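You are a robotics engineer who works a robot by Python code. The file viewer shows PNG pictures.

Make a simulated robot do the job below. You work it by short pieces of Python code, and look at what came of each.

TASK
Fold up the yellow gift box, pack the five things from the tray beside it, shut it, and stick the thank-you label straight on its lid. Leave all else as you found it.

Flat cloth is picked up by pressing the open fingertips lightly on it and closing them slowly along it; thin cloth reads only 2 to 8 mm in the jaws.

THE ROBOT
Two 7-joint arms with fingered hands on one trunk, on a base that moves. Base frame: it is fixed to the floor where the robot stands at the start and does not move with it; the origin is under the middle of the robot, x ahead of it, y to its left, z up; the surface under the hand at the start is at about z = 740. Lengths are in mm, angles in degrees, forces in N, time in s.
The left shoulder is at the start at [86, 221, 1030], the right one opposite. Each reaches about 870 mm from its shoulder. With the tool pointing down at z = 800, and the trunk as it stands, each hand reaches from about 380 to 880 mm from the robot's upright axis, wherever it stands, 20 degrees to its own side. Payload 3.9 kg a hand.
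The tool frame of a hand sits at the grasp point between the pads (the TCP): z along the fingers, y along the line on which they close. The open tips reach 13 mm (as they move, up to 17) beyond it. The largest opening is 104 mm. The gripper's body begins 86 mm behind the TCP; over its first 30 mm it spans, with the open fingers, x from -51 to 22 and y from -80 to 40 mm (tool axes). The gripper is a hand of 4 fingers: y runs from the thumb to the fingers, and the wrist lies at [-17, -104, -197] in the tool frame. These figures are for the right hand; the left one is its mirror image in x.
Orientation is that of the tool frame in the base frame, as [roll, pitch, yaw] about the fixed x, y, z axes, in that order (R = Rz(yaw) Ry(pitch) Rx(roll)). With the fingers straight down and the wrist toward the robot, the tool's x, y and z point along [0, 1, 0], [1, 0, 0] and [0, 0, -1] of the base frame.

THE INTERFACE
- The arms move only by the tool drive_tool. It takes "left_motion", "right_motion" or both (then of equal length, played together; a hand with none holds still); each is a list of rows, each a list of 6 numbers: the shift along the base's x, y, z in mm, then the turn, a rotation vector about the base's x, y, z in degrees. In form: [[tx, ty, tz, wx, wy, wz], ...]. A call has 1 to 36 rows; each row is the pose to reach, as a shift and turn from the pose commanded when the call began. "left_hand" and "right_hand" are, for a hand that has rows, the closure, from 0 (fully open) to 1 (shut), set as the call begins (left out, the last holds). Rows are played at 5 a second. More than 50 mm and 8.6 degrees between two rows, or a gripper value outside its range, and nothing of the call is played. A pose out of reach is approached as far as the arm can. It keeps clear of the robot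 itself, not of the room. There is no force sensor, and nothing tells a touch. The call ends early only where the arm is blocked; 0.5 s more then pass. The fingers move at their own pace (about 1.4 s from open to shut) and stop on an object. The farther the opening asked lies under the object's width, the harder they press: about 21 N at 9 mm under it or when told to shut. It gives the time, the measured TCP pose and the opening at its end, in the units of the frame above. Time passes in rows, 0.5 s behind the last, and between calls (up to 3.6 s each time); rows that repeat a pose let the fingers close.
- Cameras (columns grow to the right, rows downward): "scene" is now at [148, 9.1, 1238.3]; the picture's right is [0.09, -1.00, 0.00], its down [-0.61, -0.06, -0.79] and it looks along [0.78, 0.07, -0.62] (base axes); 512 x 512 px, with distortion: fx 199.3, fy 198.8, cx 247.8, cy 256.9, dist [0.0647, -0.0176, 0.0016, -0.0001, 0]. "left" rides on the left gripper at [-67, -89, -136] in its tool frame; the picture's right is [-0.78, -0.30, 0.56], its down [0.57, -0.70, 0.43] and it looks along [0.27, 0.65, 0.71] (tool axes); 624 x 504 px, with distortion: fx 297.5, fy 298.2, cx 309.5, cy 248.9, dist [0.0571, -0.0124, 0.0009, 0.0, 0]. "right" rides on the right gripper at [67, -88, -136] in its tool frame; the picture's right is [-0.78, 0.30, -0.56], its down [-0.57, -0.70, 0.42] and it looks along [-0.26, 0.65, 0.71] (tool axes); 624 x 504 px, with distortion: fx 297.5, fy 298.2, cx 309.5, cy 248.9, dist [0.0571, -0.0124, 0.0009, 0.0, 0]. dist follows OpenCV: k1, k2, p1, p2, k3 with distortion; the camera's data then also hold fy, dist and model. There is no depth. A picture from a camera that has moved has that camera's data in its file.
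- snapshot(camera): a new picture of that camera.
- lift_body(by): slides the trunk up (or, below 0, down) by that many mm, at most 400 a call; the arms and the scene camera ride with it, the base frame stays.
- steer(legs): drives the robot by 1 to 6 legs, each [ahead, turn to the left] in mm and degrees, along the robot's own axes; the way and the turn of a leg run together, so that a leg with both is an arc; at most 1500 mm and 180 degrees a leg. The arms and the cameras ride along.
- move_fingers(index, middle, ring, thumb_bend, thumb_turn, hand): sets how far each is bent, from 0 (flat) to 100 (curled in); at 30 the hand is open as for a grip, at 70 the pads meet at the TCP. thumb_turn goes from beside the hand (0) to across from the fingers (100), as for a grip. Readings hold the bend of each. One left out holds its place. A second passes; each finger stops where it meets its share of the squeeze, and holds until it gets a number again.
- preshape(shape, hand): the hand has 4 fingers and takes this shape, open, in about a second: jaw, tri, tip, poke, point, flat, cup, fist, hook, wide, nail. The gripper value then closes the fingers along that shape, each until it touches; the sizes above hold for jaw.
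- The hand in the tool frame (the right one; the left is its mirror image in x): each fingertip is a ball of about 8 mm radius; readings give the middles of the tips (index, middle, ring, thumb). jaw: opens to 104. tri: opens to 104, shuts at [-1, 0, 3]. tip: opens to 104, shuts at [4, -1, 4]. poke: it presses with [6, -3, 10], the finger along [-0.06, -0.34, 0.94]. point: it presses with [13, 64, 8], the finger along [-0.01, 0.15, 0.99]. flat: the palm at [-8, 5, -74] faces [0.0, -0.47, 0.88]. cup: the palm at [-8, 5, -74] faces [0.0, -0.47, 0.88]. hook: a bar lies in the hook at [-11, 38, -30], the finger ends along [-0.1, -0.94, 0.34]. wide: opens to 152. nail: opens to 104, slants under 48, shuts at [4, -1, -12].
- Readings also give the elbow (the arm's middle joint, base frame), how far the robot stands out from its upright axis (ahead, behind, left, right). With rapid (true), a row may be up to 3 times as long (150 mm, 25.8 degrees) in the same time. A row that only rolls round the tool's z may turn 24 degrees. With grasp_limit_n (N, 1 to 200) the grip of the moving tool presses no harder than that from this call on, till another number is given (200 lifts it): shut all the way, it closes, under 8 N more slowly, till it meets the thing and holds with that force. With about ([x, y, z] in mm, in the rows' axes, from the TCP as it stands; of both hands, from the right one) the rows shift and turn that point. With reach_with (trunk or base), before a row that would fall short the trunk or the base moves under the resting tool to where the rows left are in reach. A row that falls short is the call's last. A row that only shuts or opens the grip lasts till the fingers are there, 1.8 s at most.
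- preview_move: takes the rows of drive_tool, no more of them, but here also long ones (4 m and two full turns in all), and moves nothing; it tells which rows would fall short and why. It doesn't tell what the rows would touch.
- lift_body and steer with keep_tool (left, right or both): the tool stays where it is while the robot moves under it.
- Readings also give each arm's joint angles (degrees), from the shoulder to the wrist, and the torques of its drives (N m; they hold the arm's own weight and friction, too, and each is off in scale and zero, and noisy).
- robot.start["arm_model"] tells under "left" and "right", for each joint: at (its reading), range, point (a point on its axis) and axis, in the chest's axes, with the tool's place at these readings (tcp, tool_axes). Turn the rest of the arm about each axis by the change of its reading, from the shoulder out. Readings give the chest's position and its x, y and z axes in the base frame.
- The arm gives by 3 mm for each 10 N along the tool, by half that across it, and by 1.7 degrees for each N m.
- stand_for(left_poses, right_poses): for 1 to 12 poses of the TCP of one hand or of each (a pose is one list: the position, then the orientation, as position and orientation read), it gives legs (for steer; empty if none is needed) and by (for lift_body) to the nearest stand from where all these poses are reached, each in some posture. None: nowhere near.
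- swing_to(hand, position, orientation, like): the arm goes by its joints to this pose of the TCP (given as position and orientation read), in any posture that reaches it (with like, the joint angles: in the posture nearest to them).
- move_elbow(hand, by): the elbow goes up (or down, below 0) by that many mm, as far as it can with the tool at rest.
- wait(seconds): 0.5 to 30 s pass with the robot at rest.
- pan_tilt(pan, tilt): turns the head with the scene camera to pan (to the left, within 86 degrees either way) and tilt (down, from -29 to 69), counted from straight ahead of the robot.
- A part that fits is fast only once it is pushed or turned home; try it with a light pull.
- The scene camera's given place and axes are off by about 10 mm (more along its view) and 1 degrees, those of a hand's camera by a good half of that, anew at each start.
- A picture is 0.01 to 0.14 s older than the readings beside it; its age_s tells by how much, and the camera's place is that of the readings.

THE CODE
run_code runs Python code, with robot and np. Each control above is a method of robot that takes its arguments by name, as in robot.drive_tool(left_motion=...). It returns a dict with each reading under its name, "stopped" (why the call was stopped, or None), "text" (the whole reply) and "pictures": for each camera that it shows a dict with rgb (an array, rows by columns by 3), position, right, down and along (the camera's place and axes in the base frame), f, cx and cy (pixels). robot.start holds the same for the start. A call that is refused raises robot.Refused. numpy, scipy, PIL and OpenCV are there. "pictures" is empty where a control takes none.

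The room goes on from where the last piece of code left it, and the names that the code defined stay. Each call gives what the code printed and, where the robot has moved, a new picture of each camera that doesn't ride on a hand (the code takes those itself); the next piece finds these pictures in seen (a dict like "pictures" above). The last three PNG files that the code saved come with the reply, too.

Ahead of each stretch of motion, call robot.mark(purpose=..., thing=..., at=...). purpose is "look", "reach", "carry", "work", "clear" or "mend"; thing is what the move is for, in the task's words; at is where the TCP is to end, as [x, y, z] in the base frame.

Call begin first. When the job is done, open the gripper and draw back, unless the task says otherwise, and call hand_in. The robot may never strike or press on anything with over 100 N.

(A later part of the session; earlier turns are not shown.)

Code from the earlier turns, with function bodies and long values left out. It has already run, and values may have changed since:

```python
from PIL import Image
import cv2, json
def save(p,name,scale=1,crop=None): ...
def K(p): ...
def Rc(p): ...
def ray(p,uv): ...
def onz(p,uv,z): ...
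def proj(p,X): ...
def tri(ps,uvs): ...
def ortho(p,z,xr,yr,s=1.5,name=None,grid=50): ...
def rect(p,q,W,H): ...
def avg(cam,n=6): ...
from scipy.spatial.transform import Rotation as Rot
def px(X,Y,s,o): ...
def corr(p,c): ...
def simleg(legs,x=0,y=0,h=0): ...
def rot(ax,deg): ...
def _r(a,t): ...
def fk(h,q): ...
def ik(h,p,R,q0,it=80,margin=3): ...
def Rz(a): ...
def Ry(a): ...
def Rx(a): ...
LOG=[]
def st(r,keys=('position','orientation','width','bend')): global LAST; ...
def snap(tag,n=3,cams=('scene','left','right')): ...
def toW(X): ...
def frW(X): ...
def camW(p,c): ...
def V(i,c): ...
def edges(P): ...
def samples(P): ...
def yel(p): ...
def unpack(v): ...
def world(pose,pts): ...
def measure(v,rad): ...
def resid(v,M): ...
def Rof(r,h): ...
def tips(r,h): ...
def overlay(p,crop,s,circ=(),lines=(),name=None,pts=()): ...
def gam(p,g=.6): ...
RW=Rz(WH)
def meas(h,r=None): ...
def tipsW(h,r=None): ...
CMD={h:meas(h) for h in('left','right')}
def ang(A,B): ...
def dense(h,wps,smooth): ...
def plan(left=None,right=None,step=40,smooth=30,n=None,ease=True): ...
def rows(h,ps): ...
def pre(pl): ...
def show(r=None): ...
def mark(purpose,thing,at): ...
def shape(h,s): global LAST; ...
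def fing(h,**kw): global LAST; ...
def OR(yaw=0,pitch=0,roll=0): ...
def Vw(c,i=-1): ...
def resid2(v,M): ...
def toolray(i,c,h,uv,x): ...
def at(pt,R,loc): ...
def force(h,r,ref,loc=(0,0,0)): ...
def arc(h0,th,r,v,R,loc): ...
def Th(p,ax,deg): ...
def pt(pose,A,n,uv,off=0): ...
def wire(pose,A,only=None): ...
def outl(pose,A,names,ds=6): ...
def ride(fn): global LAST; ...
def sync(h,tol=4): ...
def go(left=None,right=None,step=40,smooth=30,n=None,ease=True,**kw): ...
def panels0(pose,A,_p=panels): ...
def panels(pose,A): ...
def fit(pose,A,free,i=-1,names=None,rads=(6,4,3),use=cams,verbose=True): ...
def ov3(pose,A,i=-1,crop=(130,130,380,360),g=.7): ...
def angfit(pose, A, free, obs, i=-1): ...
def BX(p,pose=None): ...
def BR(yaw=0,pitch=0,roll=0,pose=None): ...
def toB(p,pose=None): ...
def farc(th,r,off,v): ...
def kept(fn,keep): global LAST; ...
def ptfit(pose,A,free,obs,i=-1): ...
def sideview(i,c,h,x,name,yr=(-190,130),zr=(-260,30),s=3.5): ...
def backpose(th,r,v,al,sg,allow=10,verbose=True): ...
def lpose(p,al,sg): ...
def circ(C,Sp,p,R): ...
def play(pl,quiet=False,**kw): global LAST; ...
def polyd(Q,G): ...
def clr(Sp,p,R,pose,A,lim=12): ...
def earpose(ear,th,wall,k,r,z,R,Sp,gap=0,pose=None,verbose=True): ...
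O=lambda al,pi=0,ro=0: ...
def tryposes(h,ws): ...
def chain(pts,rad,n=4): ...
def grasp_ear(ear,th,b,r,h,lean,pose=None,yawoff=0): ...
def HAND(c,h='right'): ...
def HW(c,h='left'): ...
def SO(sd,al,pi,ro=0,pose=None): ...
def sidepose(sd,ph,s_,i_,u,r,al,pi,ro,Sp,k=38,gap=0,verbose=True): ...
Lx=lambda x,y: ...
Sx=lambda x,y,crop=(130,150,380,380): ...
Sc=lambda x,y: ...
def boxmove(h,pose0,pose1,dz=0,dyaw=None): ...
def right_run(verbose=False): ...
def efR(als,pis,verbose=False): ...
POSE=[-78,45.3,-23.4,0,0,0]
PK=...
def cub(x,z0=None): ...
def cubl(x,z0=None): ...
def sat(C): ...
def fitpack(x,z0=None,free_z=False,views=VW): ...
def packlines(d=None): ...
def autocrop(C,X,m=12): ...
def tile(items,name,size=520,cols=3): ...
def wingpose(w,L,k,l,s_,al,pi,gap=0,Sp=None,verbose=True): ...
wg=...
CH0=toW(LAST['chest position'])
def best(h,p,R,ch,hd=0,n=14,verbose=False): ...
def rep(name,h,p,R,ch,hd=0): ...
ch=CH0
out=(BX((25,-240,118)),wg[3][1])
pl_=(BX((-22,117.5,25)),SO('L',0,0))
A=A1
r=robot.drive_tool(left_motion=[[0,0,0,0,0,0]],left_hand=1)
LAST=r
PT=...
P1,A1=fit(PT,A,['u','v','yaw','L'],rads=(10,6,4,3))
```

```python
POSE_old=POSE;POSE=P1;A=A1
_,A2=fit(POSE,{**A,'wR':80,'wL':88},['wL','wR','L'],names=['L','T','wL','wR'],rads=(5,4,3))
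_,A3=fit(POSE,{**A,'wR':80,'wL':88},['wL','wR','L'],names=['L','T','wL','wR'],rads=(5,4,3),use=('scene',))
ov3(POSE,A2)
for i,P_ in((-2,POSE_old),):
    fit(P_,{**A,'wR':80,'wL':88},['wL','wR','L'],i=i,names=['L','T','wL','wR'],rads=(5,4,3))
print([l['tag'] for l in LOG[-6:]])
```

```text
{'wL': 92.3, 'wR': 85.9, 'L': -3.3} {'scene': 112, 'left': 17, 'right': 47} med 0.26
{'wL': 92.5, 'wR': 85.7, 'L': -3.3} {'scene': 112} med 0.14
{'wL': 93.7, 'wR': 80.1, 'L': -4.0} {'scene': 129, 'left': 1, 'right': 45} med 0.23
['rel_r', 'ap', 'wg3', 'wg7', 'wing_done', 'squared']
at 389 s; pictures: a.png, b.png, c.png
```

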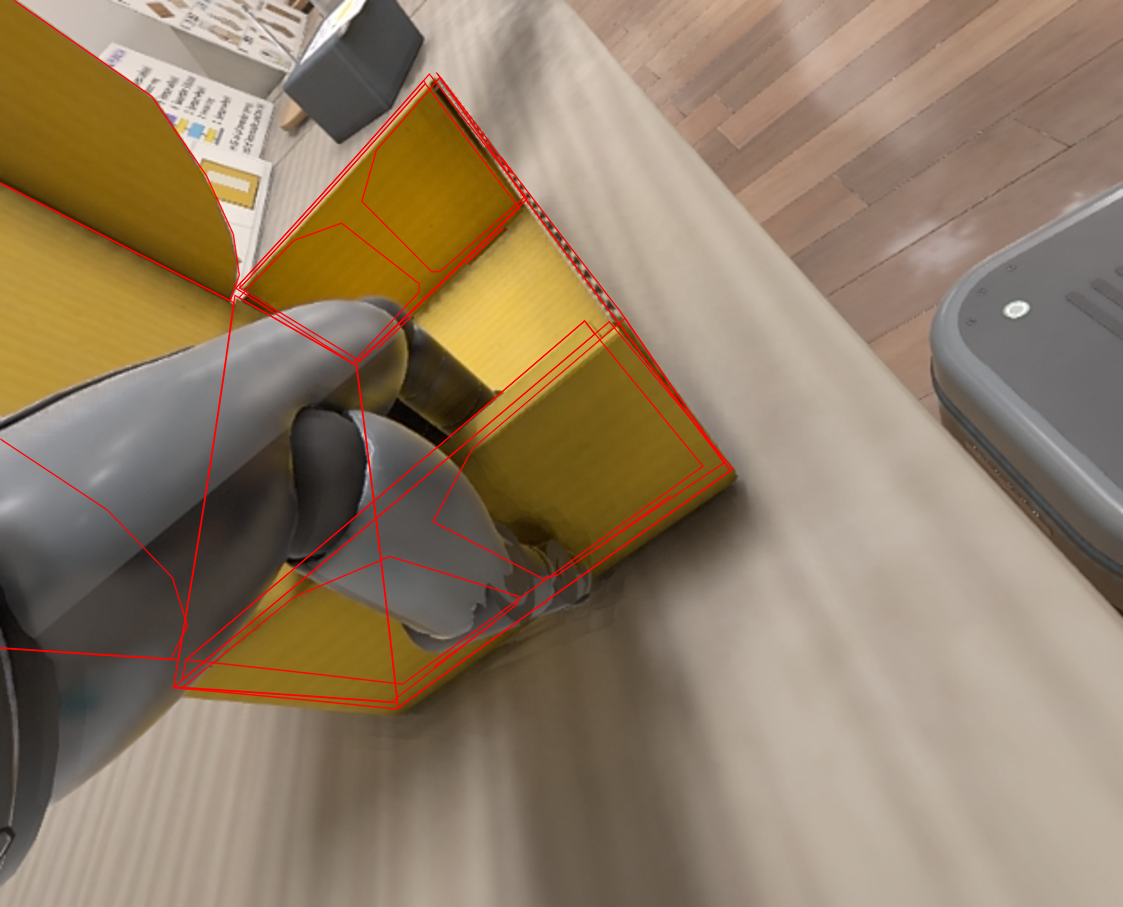

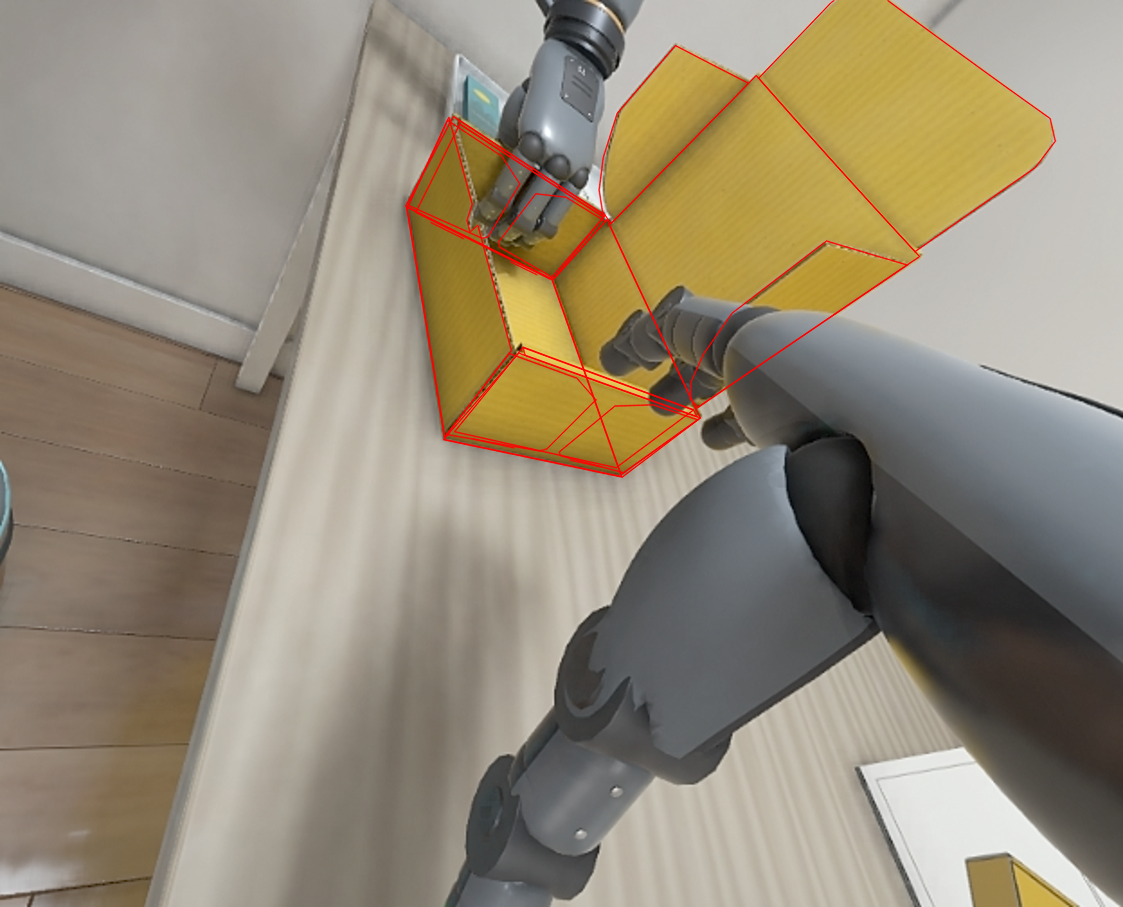

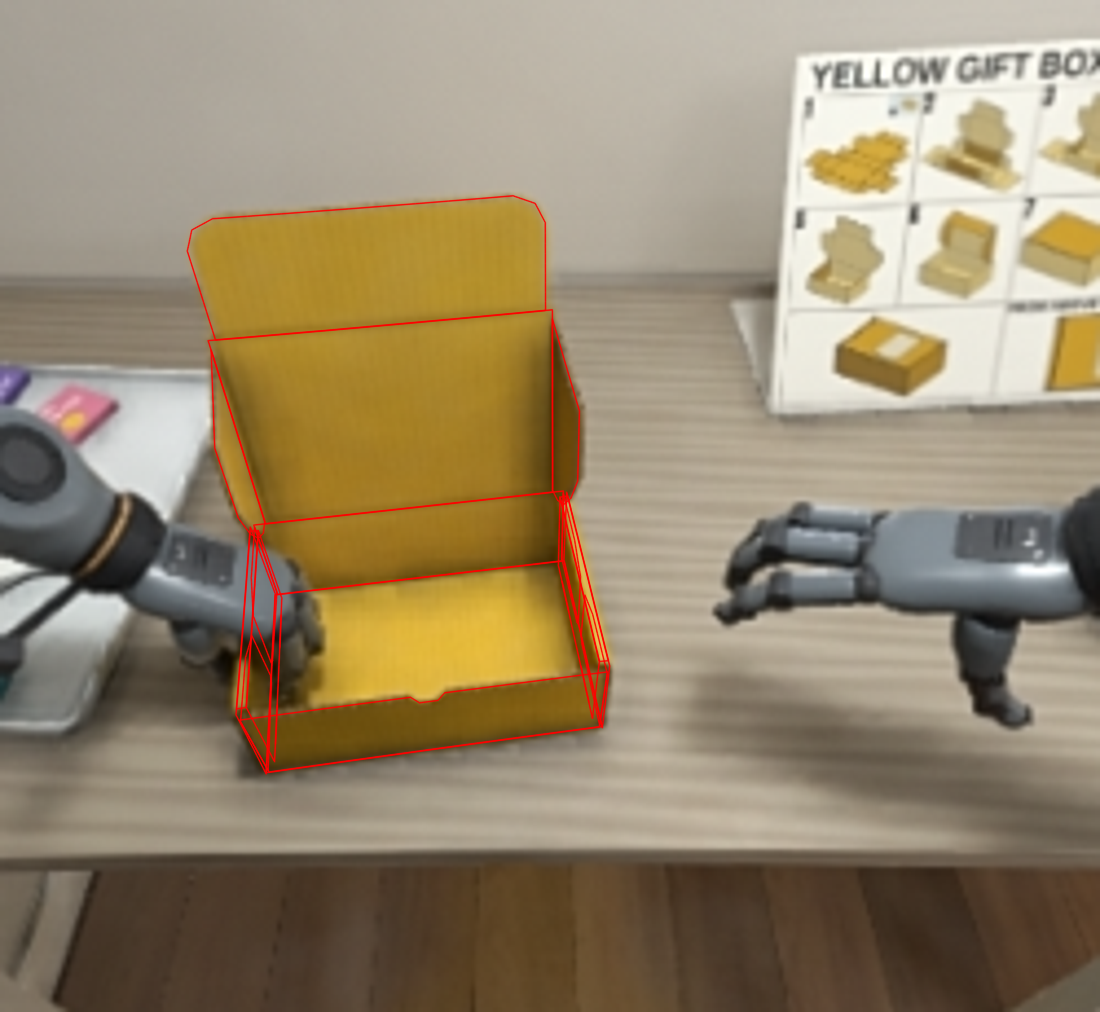

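```python
A=A2
p0=CMD['left'][0].copy()
mark('carry','gift box, alongside the tray',p0+[160,0,0])
ride(lambda:robot.steer(legs=[[160,0]]))
d=CMD['left'][0]-p0
snap('fwd')
P1,A1=fit([POSE[0]+d[0],POSE[1]+d[1],POSE[2]-2,0,0,0],A,['u','v','yaw','L','wL','wR'],rads=(10,6,4,3))
ov3(P1,A1)
```

```text
t=390.8 stop=None
 left: p=[ 58.2 199.1  26.6] err=[-0.   0.4  0.2] [-0.2 -0.3  0.2] w=1.7 bend=[70.0, 70.0, 71.0, 67.0, 100.0] elbow=[-213.  481.  325.]
    tips=[[52.3, 190.9, 22.6], [69.4, 193.6, 22.9], [88.3, 195.7, 27.0], [56.9, 212.8, 23.7]]
    q=[43.0, 70.6, -64.9, 90.2, -61.7, 50.7, 103.7] tq=[17.84, 6.51, 9.31, 3.06, 0.77, -0.51, 0.36]
 right: p=[   7.5 -186.9  118.7] err=[ 1.7 -0.1 -0.1] [-0.1  0.  -0.1] w=152.0 bend=[14.0, 16.0, 13.0, 0.0, 96.0] elbow=[-304. -491.  416.]
    tips=[[25.0, -108.6, 146.4], [49.0, -117.4, 146.6], [72.9, -128.9, 150.7], [-26.0, -264.7, 118.0]]
    q=[36.5, 96.1, -62.8, 115.4, -40.9, 32.4, 104.9] tq=[9.06, 9.04, 9.06, 0.74, 1.0, -0.27, 0.04]
chest [-442.4   17.5  383.5] [54.4, 213.4, 7.2]
{'u': 95.3, 'v': 86.9, 'yaw': 9.2, 'L': -3.6, 'wL': 92.7, 'wR': 85.0} {'scene': 346, 'left': 158, 'right': 281} med 0.39
at 391 s; pictures: scene, a.png, b.png, c.png
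```

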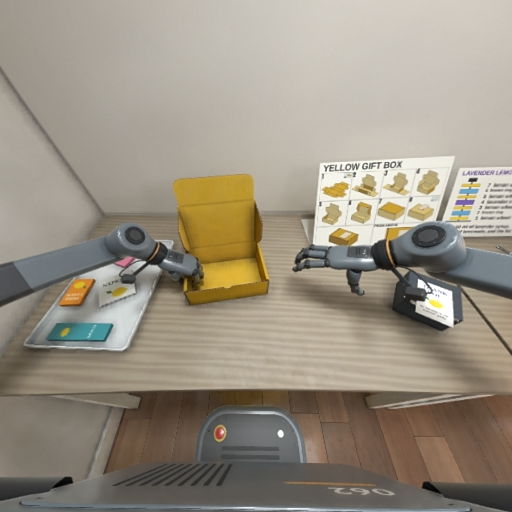

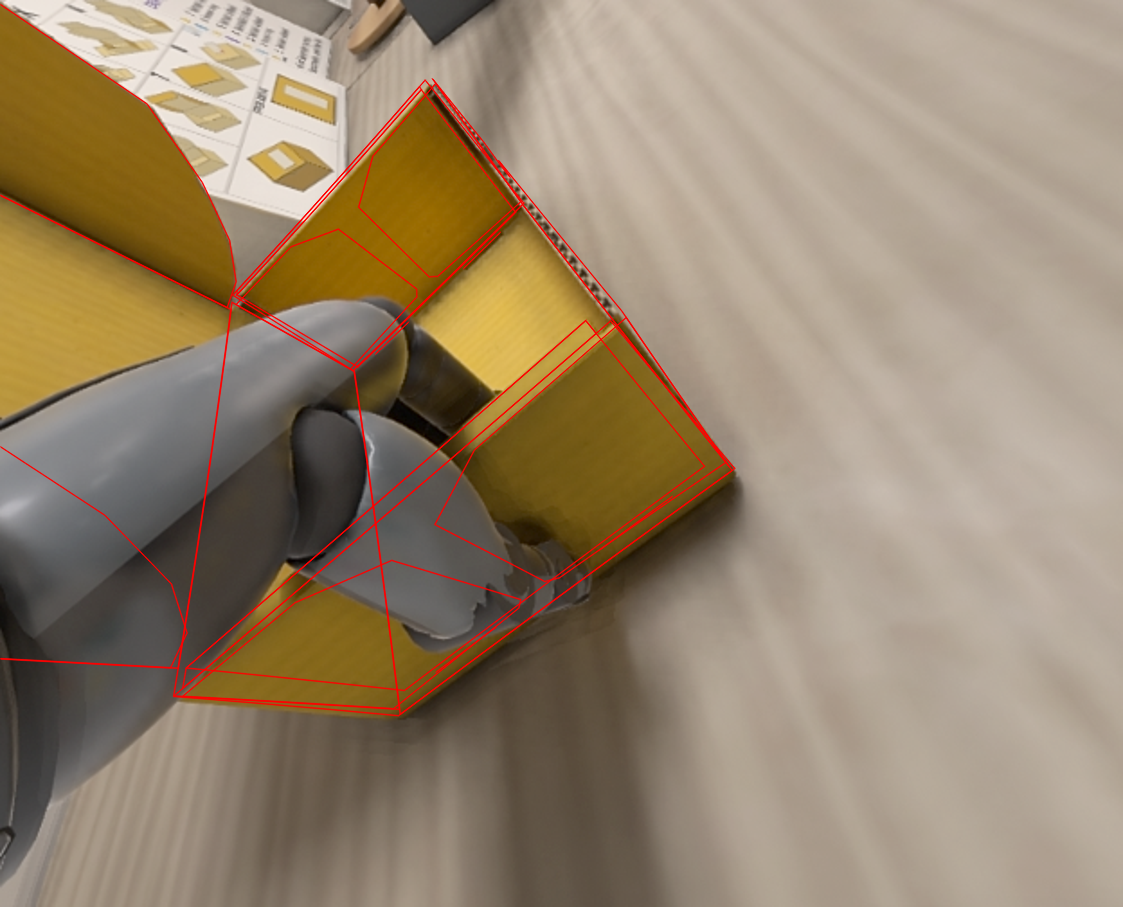

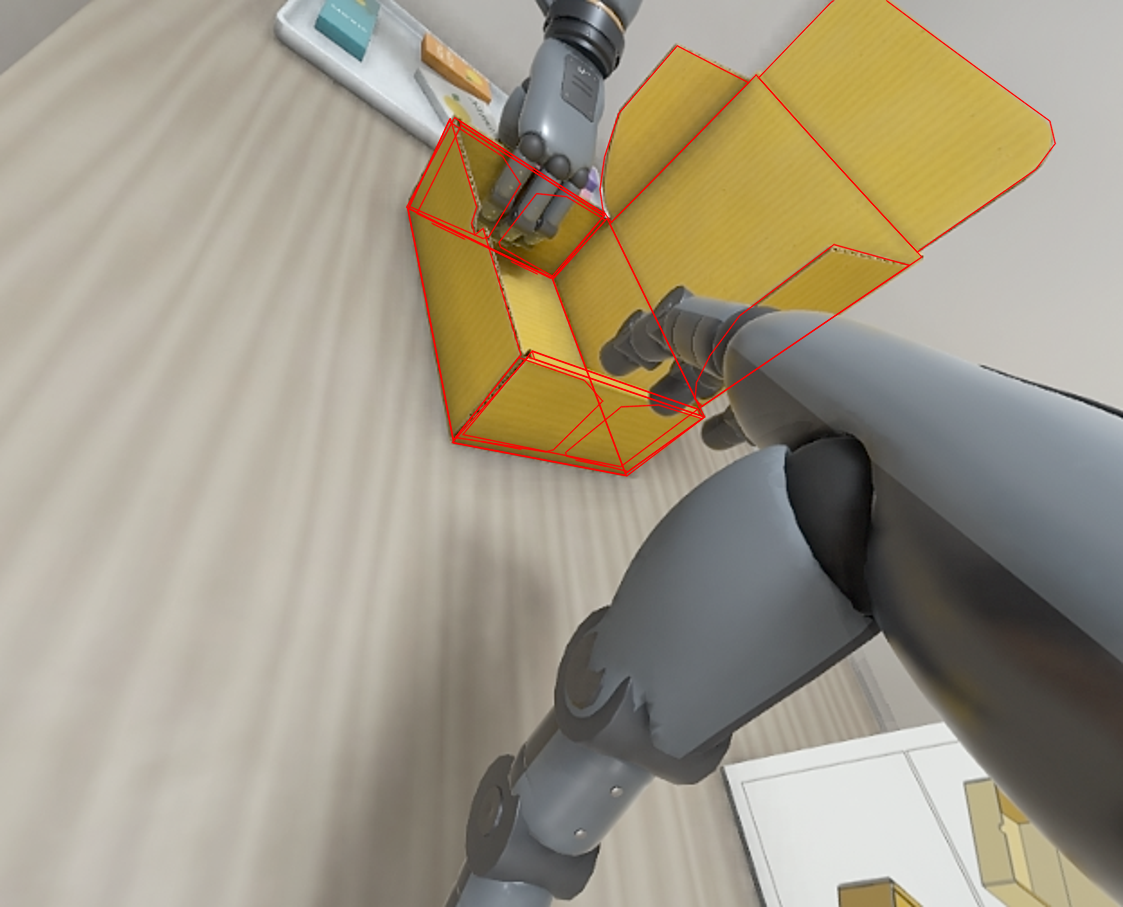

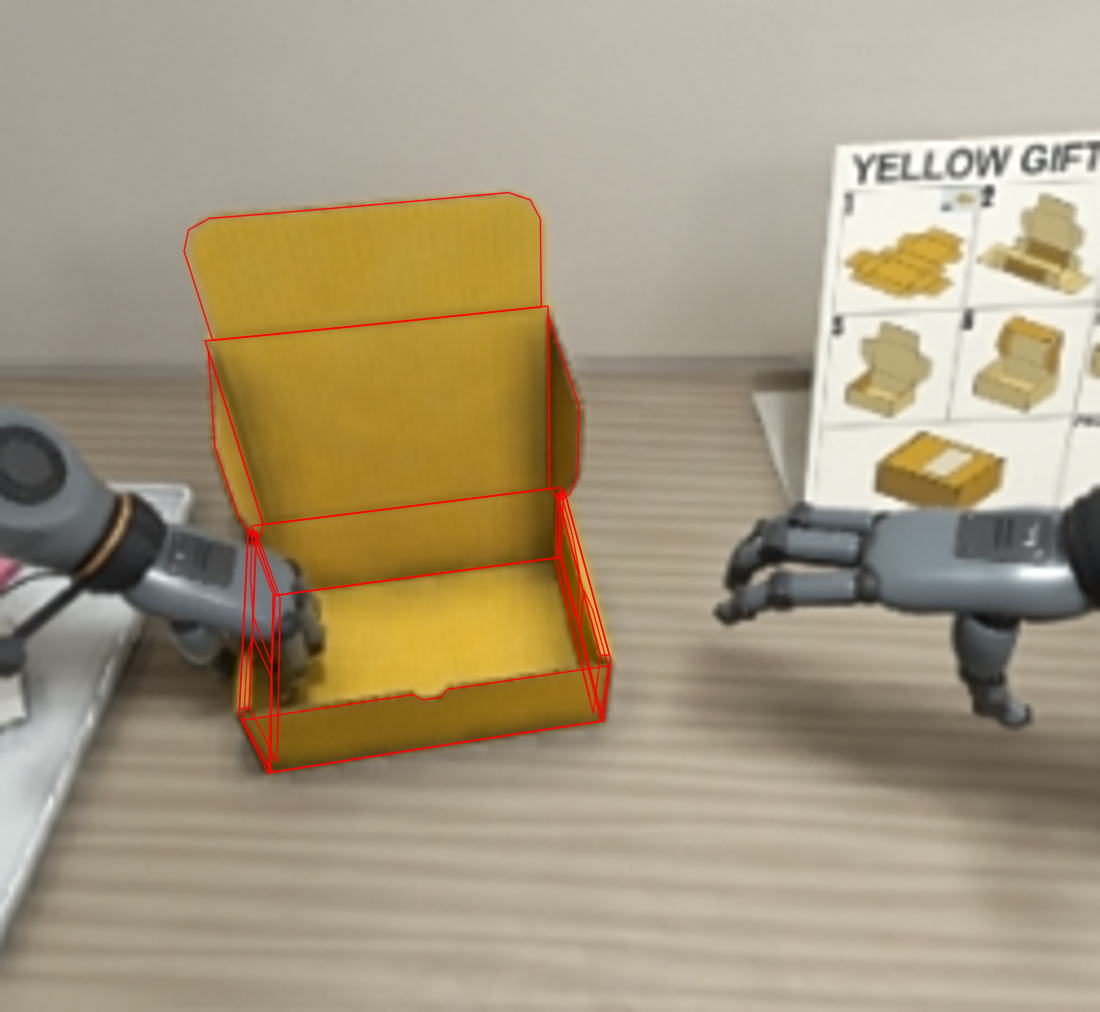

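```python
POSE=P1;A=A1;CH=toW(LAST['chest position'])
PK['napkins_z']=np.array([57,437,27,97,97,13,3.8])
C=V(-1,'scene')
L_=sum([cubl(PK[n+'_z'][:6],PK[n+'_z'][6]) for n in('straws','orange','napkins','pink','purple')],[]) if cubl.__code__.co_argcount>1 else sum([cubl(PK[n+'_z'][:6]) for n in('straws','orange','napkins','pink','purple')],[])
overlay(C,(15,230,185,365),7,lines=L_,name='a.png')
ortho(C,17,(-160,320),(270,640),2,name='b.png')
w=[(BX((-33,117.5,62)),SO('L',0,0)),(BX((-62,125,112)),SO('L',0,0))]
for p,R in [CMD['left']]+w:print(clr(HW(.25,'left'),p,R,POSE,A,lim=25))
w2=w+[(np.array([0,330,130.]),OR(-30)),(np.array([57,437,90.]),OR(27))]
print(pre(plan(left=w2)))
```

```text
{'base': (25, 16.4), 'oL': (42, 18.9), 'sL': (41, 19.5), 'iL': (55, 20.3), 'eFL': (42, 23.7), 'wL': (60, 7.9), 'table': (25, 18.0)}
{'wL': (60, 7.4)}
{'F': (12, 23.5)}
every row is in reach
left fingertips at the last pose, as now bent (base frame): [[504.0, 693.0, 828.0], [493.0, 707.0, 828.0], [481.0, 722.0, 832.0], [483.0, 686.0, 829.0]]
at 391 s; pictures: scene, a.png, b.png
```

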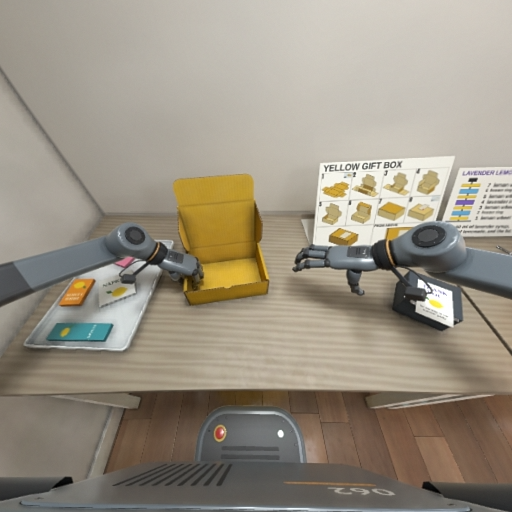

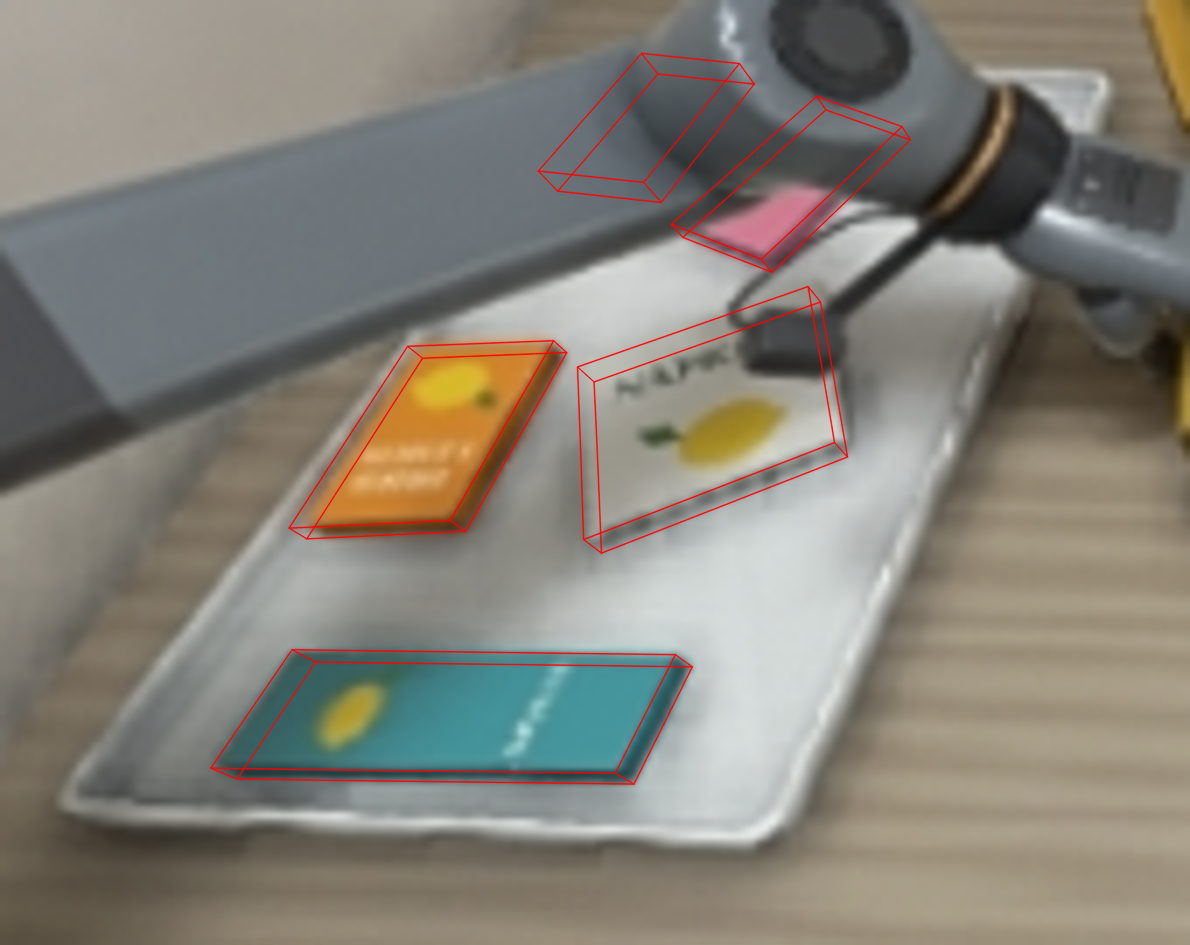

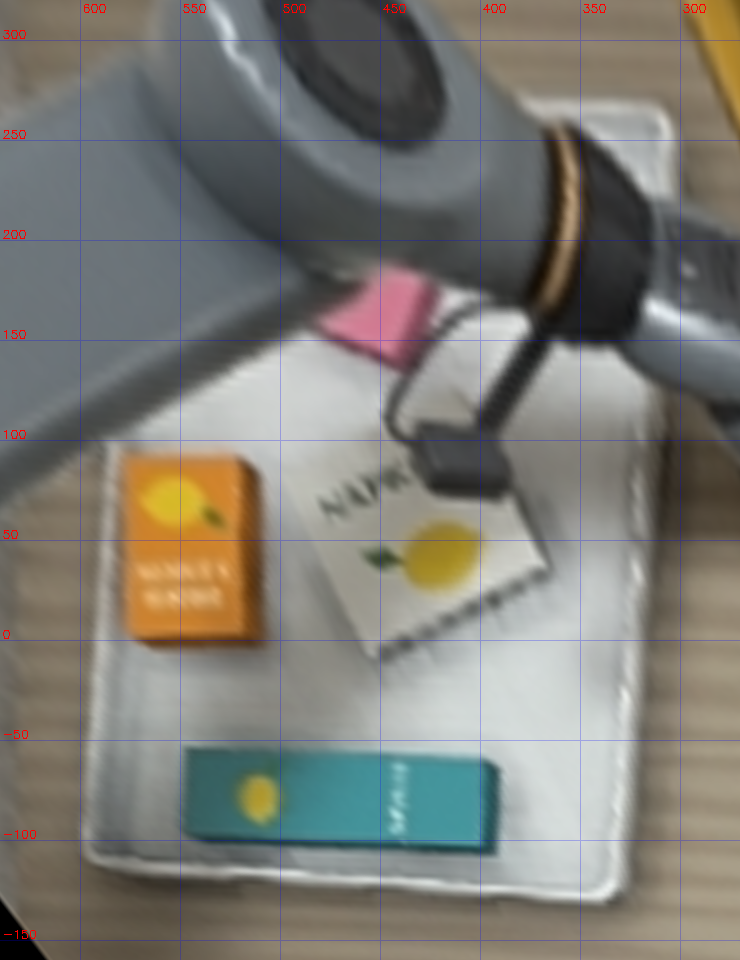

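```python
mark('clear','left wall of the gift box',w[-1][0])
r=robot.drive_tool(left_motion=[[0,0,0,0,0,0]],left_hand=.25);LAST=r
go(left=w,step=35,smooth=20)
p,R=meas('left');print(((tipsW('left')-p)@R).round(1))
q0=np.array(LAST['left_joint angles'])
pn=(np.array([50,434,75.]),OR(27,-1.5))
for s in ([20,65,-30,105,50,-65,20],[5,50,-10,110,25,-70,45]):
    q1,e=ik('left',pn[0]-CH,pn[1],s);print(q1.round(),e,(fk('left',q1)[2][3]+CH).round())
    for t in np.linspace(0,1,9):
        pp,RR,Pj,_=fk('left',q0*(1-t)+q1*t);print('  ',(pp+CH).round(),RR[:,2].round(2),RR[:,1].round(2),(Pj[3]+CH).round(),clr(HW(.25,'left'),pp+CH,RR,POSE,A,lim=30))
```

```text
t=394.1 stop=None
 left: p=[ 13.7 201.6 112.1] err=[-0.5  1.3  0.1] [-0.1 -0.3  0. ] w=113.9 bend=[28.0, 28.0, 27.0, 15.0, 97.0] elbow=[-253.  508.  388.]
    tips=[[11.4, 136.4, 111.4], [34.2, 139.3, 110.5], [58.4, 144.3, 114.2], [2.5, 265.9, 113.9]]
    q=[43.4, 86.0, -60.3, 108.4, -59.7, 49.5, 114.8] tq=[14.24, 6.56, 9.31, 1.84, 0.84, -0.46, 0.3]
 right: p=[   7.9 -186.8  118.4] err=[ 2.1 -0.1 -0.4] [-0.1  0.  -0.1] w=152.0 bend=[14.0, 16.0, 13.0, 0.0, 96.0] elbow=[-304. -491.  416.]
    tips=[[25.5, -108.5, 146.1], [49.4, -117.3, 146.3], [73.3, -128.9, 150.4], [-25.6, -264.7, 117.7]]
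    q=[36.5, 96.1, -62.8, 115.4, -40.9, 32.4, 104.9] tq=[9.31, 9.36, 8.98, 0.69, 1.04, -0.27, 0.11]
[[-12.7  64.    0.8]
 [ 10.2  64.8   1.8]
 [ 35.   63.7  -1.8]
 [ -0.7 -65.3  -1.9]]
[-10.  72.  -9. 123.  32. -68.  67.] 0.06874551690482675 [-378.  515.  287.]
   [ 10. 206. 112.] [ 0.01 -0.   -1.  ] [ 0.17 -0.99  0.  ] [-259.  512.  386.] {'F': (12, 22.8)}
   [ 50. 161. 150.] [ 0.16 -0.24 -0.96] [ 0.28 -0.92  0.28] [-266.  514.  370.] {}
   [ 94. 150. 190.] [ 0.32 -0.38 -0.86] [ 0.41 -0.77  0.49] [-275.  515.  354.] {'wL': (51, 23.3)}
   [137. 172. 219.] [ 0.47 -0.4  -0.78] [ 0.55 -0.56  0.62] [-286.  516.  339.] {'L': (25, 17.2), 'T': (35, -9.0), 'wL': (51, 4.4)}
   [168. 221. 225.] [ 0.56 -0.33 -0.76] [ 0.69 -0.33  0.65] [-300.  517.  325.] {'T': (6, -9.0)}
   [179. 283. 207.] [ 0.57 -0.21 -0.8 ] [ 0.8  -0.09  0.59] [-317.  517.  312.] {}
   [163. 347. 169.] [ 0.46 -0.09 -0.88] [0.88 0.13 0.45] [-335.  517.  302.] {}
   [119. 399. 120.] [ 0.26 -0.02 -0.97] [0.92 0.32 0.24] [-356.  516.  293.] {}
   [ 50. 434.  75.] [-0.02 -0.01 -1.  ] [ 0.89  0.45 -0.03] [-378.  515.  287.] {}
[ -9.  52.  -2. 122.  25. -78.  52.] 0.12208216135703608 [-383.  468.  203.]
   [ 10. 206. 112.] [ 0.01 -0.   -1.  ] [ 0.17 -0.99  0.  ] [-259.  512.  386.] {'F': (12, 22.8)}
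   [ 57. 144. 156.] [ 0.21 -0.27 -0.94] [ 0.23 -0.92  0.31] [-259.  510.  361.] {}
   [106. 124. 207.] [ 0.41 -0.41 -0.81] [ 0.33 -0.76  0.55] [-263.  508.  334.] {'wL': (51, 18.3)}
   [154. 145. 246.] [ 0.58 -0.41 -0.7 ] [ 0.45 -0.55  0.7 ] [-272.  504.  308.] {'T': (35, -8.4), 'wL': (48, 7.0)}
   [189. 199. 258.] [ 0.68 -0.3  -0.66] [ 0.59 -0.31  0.75] [-285.  500.  282.] {'L': (51, 19.3), 'T': (6, 8.2), 'wL': (51, 5.0)}
   [200. 272. 238.] [ 0.68 -0.15 -0.72] [ 0.72 -0.07  0.69] [-304.  494.  258.] {}
   [181. 343. 191.] [ 0.54 -0.02 -0.84] [0.83 0.16 0.53] [-326.  487.  236.] {}
   [129. 400. 131.] [ 0.29  0.03 -0.96] [0.9  0.34 0.28] [-353.  479.  218.] {}
   [ 50. 434.  75.] [-0.02 -0.01 -1.  ] [ 0.89  0.45 -0.03] [-383.  468.  203.] {}
at 394 s; pictures: scene
```

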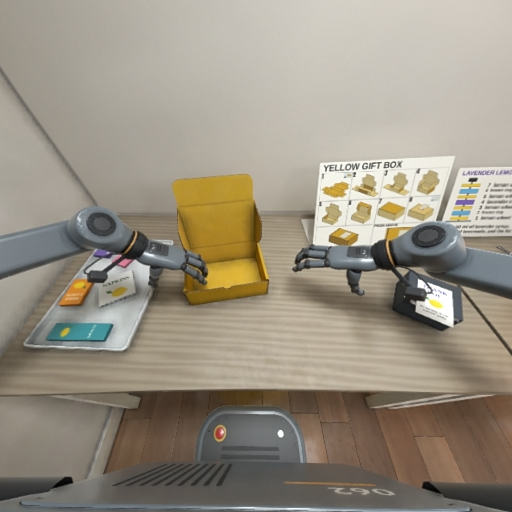

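```python
def simswing(h,q0,q1,Sp,n=9,ch=None):
    ch=CH if ch is None else ch
    for t in np.linspace(0,1,n):
        pp,RR,Pj,_=fk(h,np.array(q0)*(1-t)+np.array(q1)*t);X=Sp[:,:3]@RR.T+pp+ch
        print('  ',(pp+ch).round(),RR[:,2].round(2),RR[:,1].round(2),'el',(Pj[3]+ch).round(),'zmin',(X[:,2]-Sp[:,3]).min().round(),'v',(X[:,1]+Sp[:,3]).max().round(),clr(Sp,pp+ch,RR,POSE,A,lim=45))
mid=(np.array([5,320,105.]),OR(-50))
qm,e=ik('left',mid[0]-CH,mid[1],q0);print(qm.round(),e)
q1,e=ik('left',pn[0]-CH,pn[1],[15,70,-30,115,45,-65,45]);print(q1.round(),e)
simswing('left',qm,q1,HW(.25,'left'))
print(pre(plan(left=[mid])))
print(robot.preview_move(left_motion=rows('left',[mid,pn,(np.array([197,453,60.]),OR(66))]))['text'])
```

```text
[ 29. 107. -59. 114. -45.  30. 117.] 0.06018907201488312
[-10.  80. -13. 124.  35. -63.  73.] 0.04377918827923866
   [  5. 320. 105.] [-0.  0. -1.] [ 0.64 -0.77 -0.  ] el [-336.  521.  456.] zmin 97.0 v 459.0 {}
   [ 51. 291. 128.] [ 0.16 -0.12 -0.98] [ 0.7  -0.68  0.2 ] el [-331.  523.  440.] zmin 109.0 v 445.0 {'wL': (9, 34.7)}
   [ 91. 282. 151.] [ 0.3  -0.18 -0.94] [ 0.76 -0.55  0.35] el [-328.  526.  424.] zmin 122.0 v 436.0 {'L': (12, 38.1), 'wL': (12, 24.1)}
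   [123. 292. 166.] [ 0.4  -0.18 -0.9 ] [ 0.82 -0.38  0.44] el [-328.  528.  407.] zmin 131.0 v 430.0 {'L': (12, 37.5), 'wL': (12, 36.7)}
   [141. 317. 169.] [ 0.44 -0.14 -0.89] [ 0.87 -0.19  0.46] el [-331.  529.  390.] zmin 133.0 v 428.0 {}
   [144. 351. 159.] [ 0.42 -0.07 -0.9 ] [0.91 0.   0.42] el [-337.  529.  373.] zmin 125.0 v 430.0 {}
   [130. 386. 136.] [ 0.33 -0.02 -0.94] [0.93 0.19 0.32] el [-346.  529.  356.] zmin 109.0 v 443.0 {}
   [ 98. 415. 106.] [ 0.18  0.   -0.98] [0.93 0.34 0.17] el [-357.  528.  341.] zmin 89.0 v 480.0 {}
   [ 50. 434.  75.] [-0.02 -0.01 -1.  ] [ 0.89  0.45 -0.03] el [-371.  525.  326.] zmin 65.0 v 505.0 {}
every row is in reach
left fingertips at the last pose, as now bent (base frame): [[496.0, 518.0, 847.0], [512.0, 536.0, 845.0], [528.0, 554.0, 849.0], [409.0, 614.0, 849.0]]
left hand would fall short: row 3 (row 3: joint 1, 2 at its end (1 is at the shoulder); short by 65.0 mm and 17.0 degrees; another posture of the arm reaches the last pose; with reach_with the robot looks for a place from which the rows are in reach)
left fingertips at the last pose, as now bent (base frame): [[661.0, 786.0, 802.0], [637.0, 793.0, 800.0], [614.0, 799.0, 804.0], [613.0, 665.0, 804.0]]
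at 394 s; pictures: scene
```

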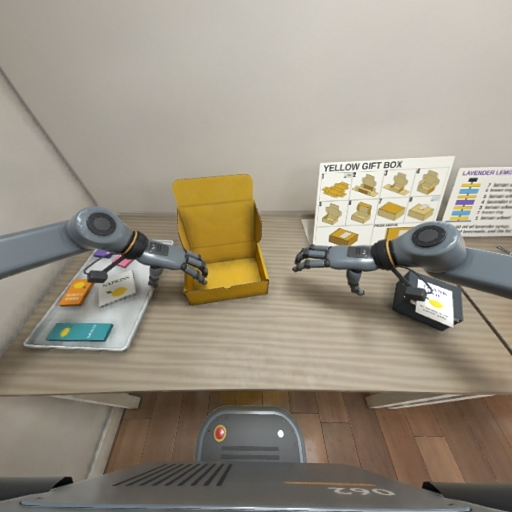

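```python
def rpy(R): return [float(x) for x in Rot.from_matrix(RW@R).as_euler('xyz',degrees=True)]
def swing(h,p,R,like):
    global LAST
    LAST=robot.swing_to(hand=h,position=[float(x) for x in frW(p)],orientation=rpy(R),like=[float(x) for x in like]);CMD[h]=(np.array(p,float),R);show();return LAST
def swingclr(h,q0,q1,Sp):
    m=1e9;zm=1e9
    for t in np.linspace(0,1,25):
        pp,RR,Pj,_=fk(h,np.array(q0)*(1-t)+np.array(q1)*t);c=clr(Sp,pp+CH,RR,POSE,A,lim=200);m=min(m,min(v[1] for v in c.values()))
    return m
mid=(np.array([5,360,100.]),OR(-45))
mark('reach','napkins',pn[0])
go(left=[mid],step=45,quiet=True)
snap('mid',2,cams=('left',))
qm=np.array(LAST['left_joint angles'])
q1,e=ik('left',pn[0]-CH,pn[1],[10,65,-25,118,40,-68,50]);print(qm,q1.round(),e)
m=swingclr('left',qm,q1,HW(.25,'left'));print(m)
if m>35:
    swing('left',*pn,q1)
    snap('napk_above')
    C=V(-1,'left');L_=sum([cubl(PK[n+'_z'][:6],PK[n+'_z'][6]) for n in('straws','orange','napkins','pink','purple')],[])
    overlay(C,(0,0,624,504),2,lines=L_,name='a.png')
    overlay(V(-2,'left'),(0,0,624,504),2,lines=L_,name='b.png')
```

```text
[ 24.6 112.1 -60.8 113.6 -31.9  25.8 106.5] [-10.  73.  -9. 124.  33. -67.  67.] 0.009086913611023291
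64.9
t=398.8 stop=None
 left: p=[ 48.8 433.5  74.1] err=[-1.2 -0.5 -0.9] [-0.2 -0.3 -0.1] w=113.9 bend=[28.0, 27.0, 27.0, 15.0, 97.0] elbow=[-381.  516.  293.]
    tips=[[111.6, 451.1, 71.9], [101.4, 472.4, 72.2], [89.5, 494.5, 74.9], [-9.1, 403.3, 77.5]]
    q=[-12.6, 71.7, -7.3, 124.0, 32.0, -67.1, 66.6] tq=[9.61, 7.95, 9.48, 4.35, -1.04, 0.28, 0.32]
 right: p=[   8.  -186.8  118.3] err=[ 2.2 -0.1 -0.5] [-0.1  0.  -0.1] w=152.0 bend=[14.0, 16.0, 13.0, 0.0, 96.0] elbow=[-304. -491.  416.]
    tips=[[25.6, -108.5, 146.0], [49.5, -117.3, 146.2], [73.4, -128.9, 150.3], [-25.5, -264.7, 117.6]]
    q=[36.4, 96.0, -62.8, 115.3, -40.9, 32.3, 104.8] tq=[8.66, 9.54, 9.23, 0.62, 0.94, -0.17, 0.08]
at 399 s; pictures: scene, a.png, b.png
```

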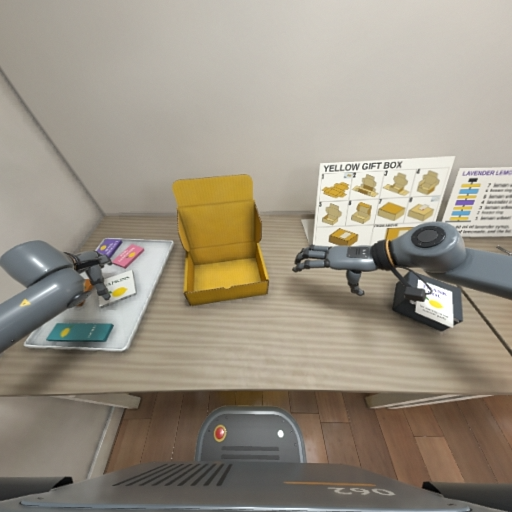

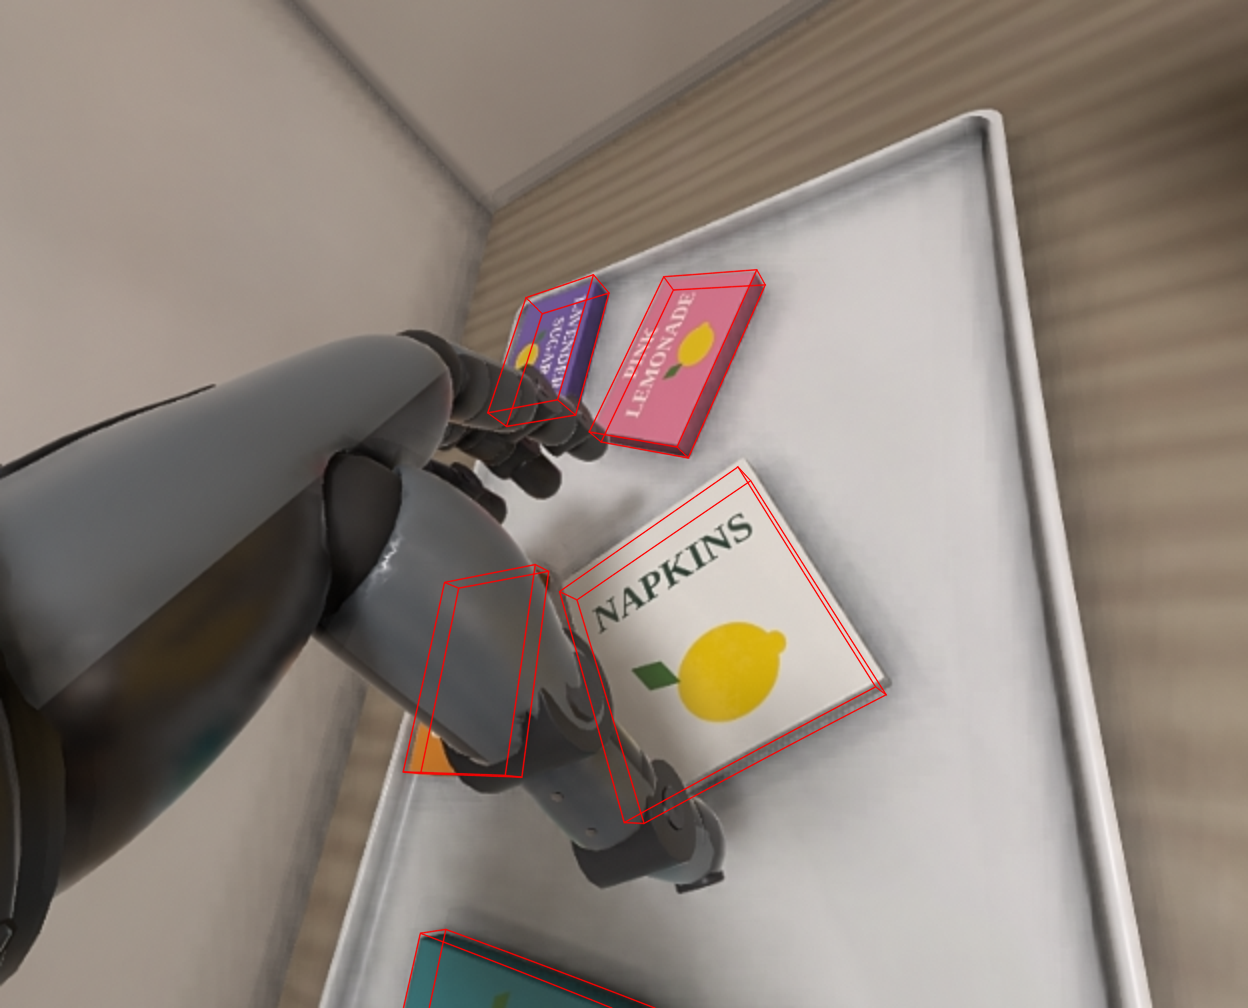

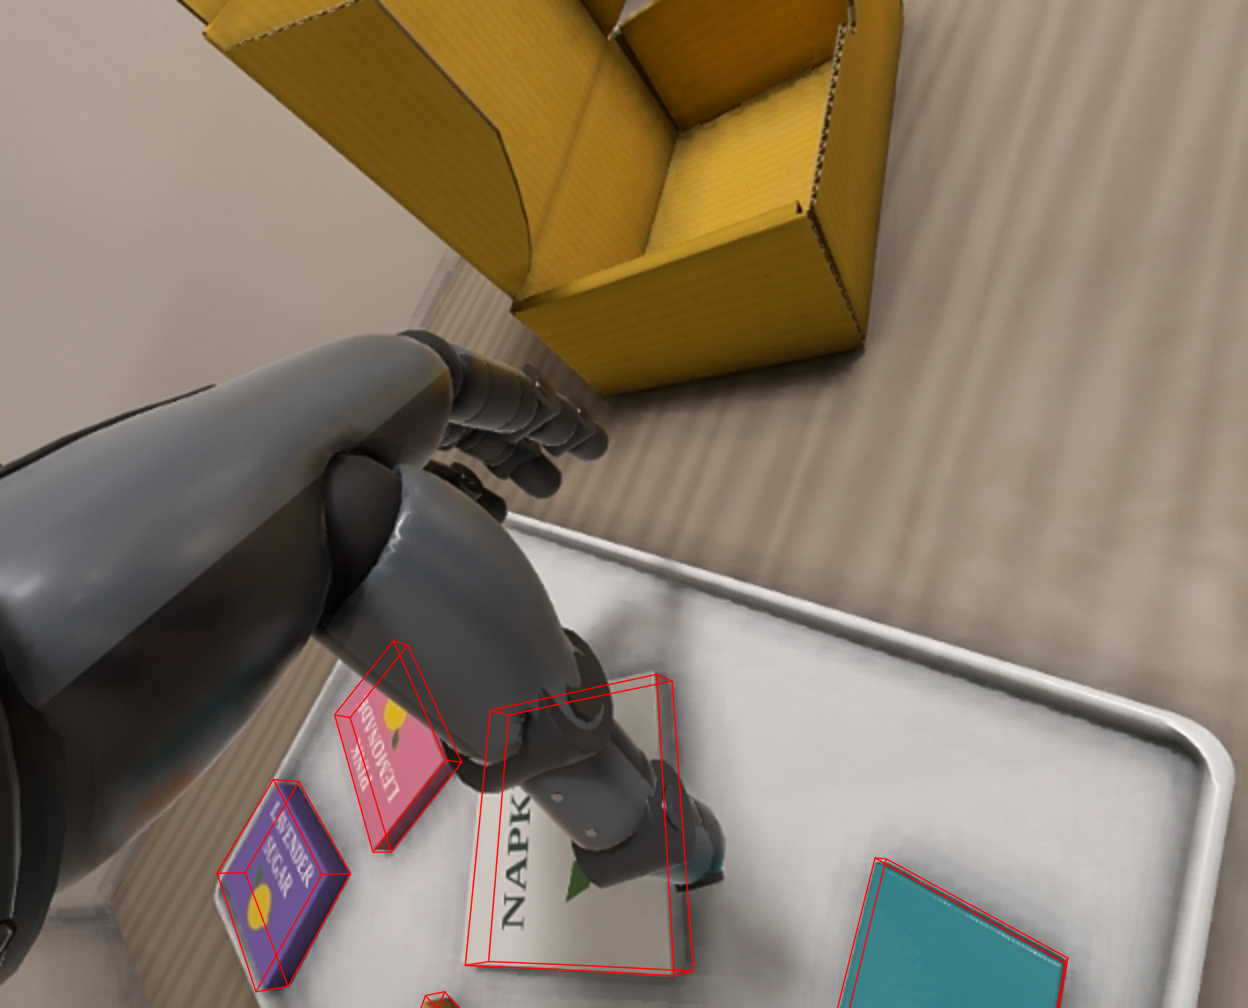

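```python
def zoomg(C,crop,s,name,lines=(),g=1,tick=10):
    im=overlay(gam(C,g) if g!=1 else C,crop,s,lines=lines)
    im=np.ascontiguousarray(im)
    for x in range(int(np.ceil(crop[0]/tick)*tick),crop[2],tick):
        X=int((x-crop[0]+.5)*s-.5);cv2.line(im,(X,0),(X,8),(0,0,255),1)
        if x%(2*tick)==0:cv2.putText(im,str(x),(X-12,20),0,.4,(0,0,255),1)
    for y in range(int(np.ceil(crop[1]/tick)*tick),crop[3],tick):
        Y=int((y-crop[1]+.5)*s-.5);cv2.line(im,(0,Y),(8,Y),(0,0,255),1)
        if y%(2*tick)==0:cv2.putText(im,str(y),(10,Y+4),0,.4,(0,0,255),1)
    Image.fromarray(im).save(name);return lambda x,y:np.array([(x+.5)/s-.5+crop[0],(y+.5)/s-.5+crop[1]])
za=zoomg(V(-1,'left'),(260,210,470,430),5,'a.png')
zb=zoomg(V(-2,'left'),(200,310,400,504),5,'b.png')
```

```text
at 399 s; pictures: a.png, b.png
```

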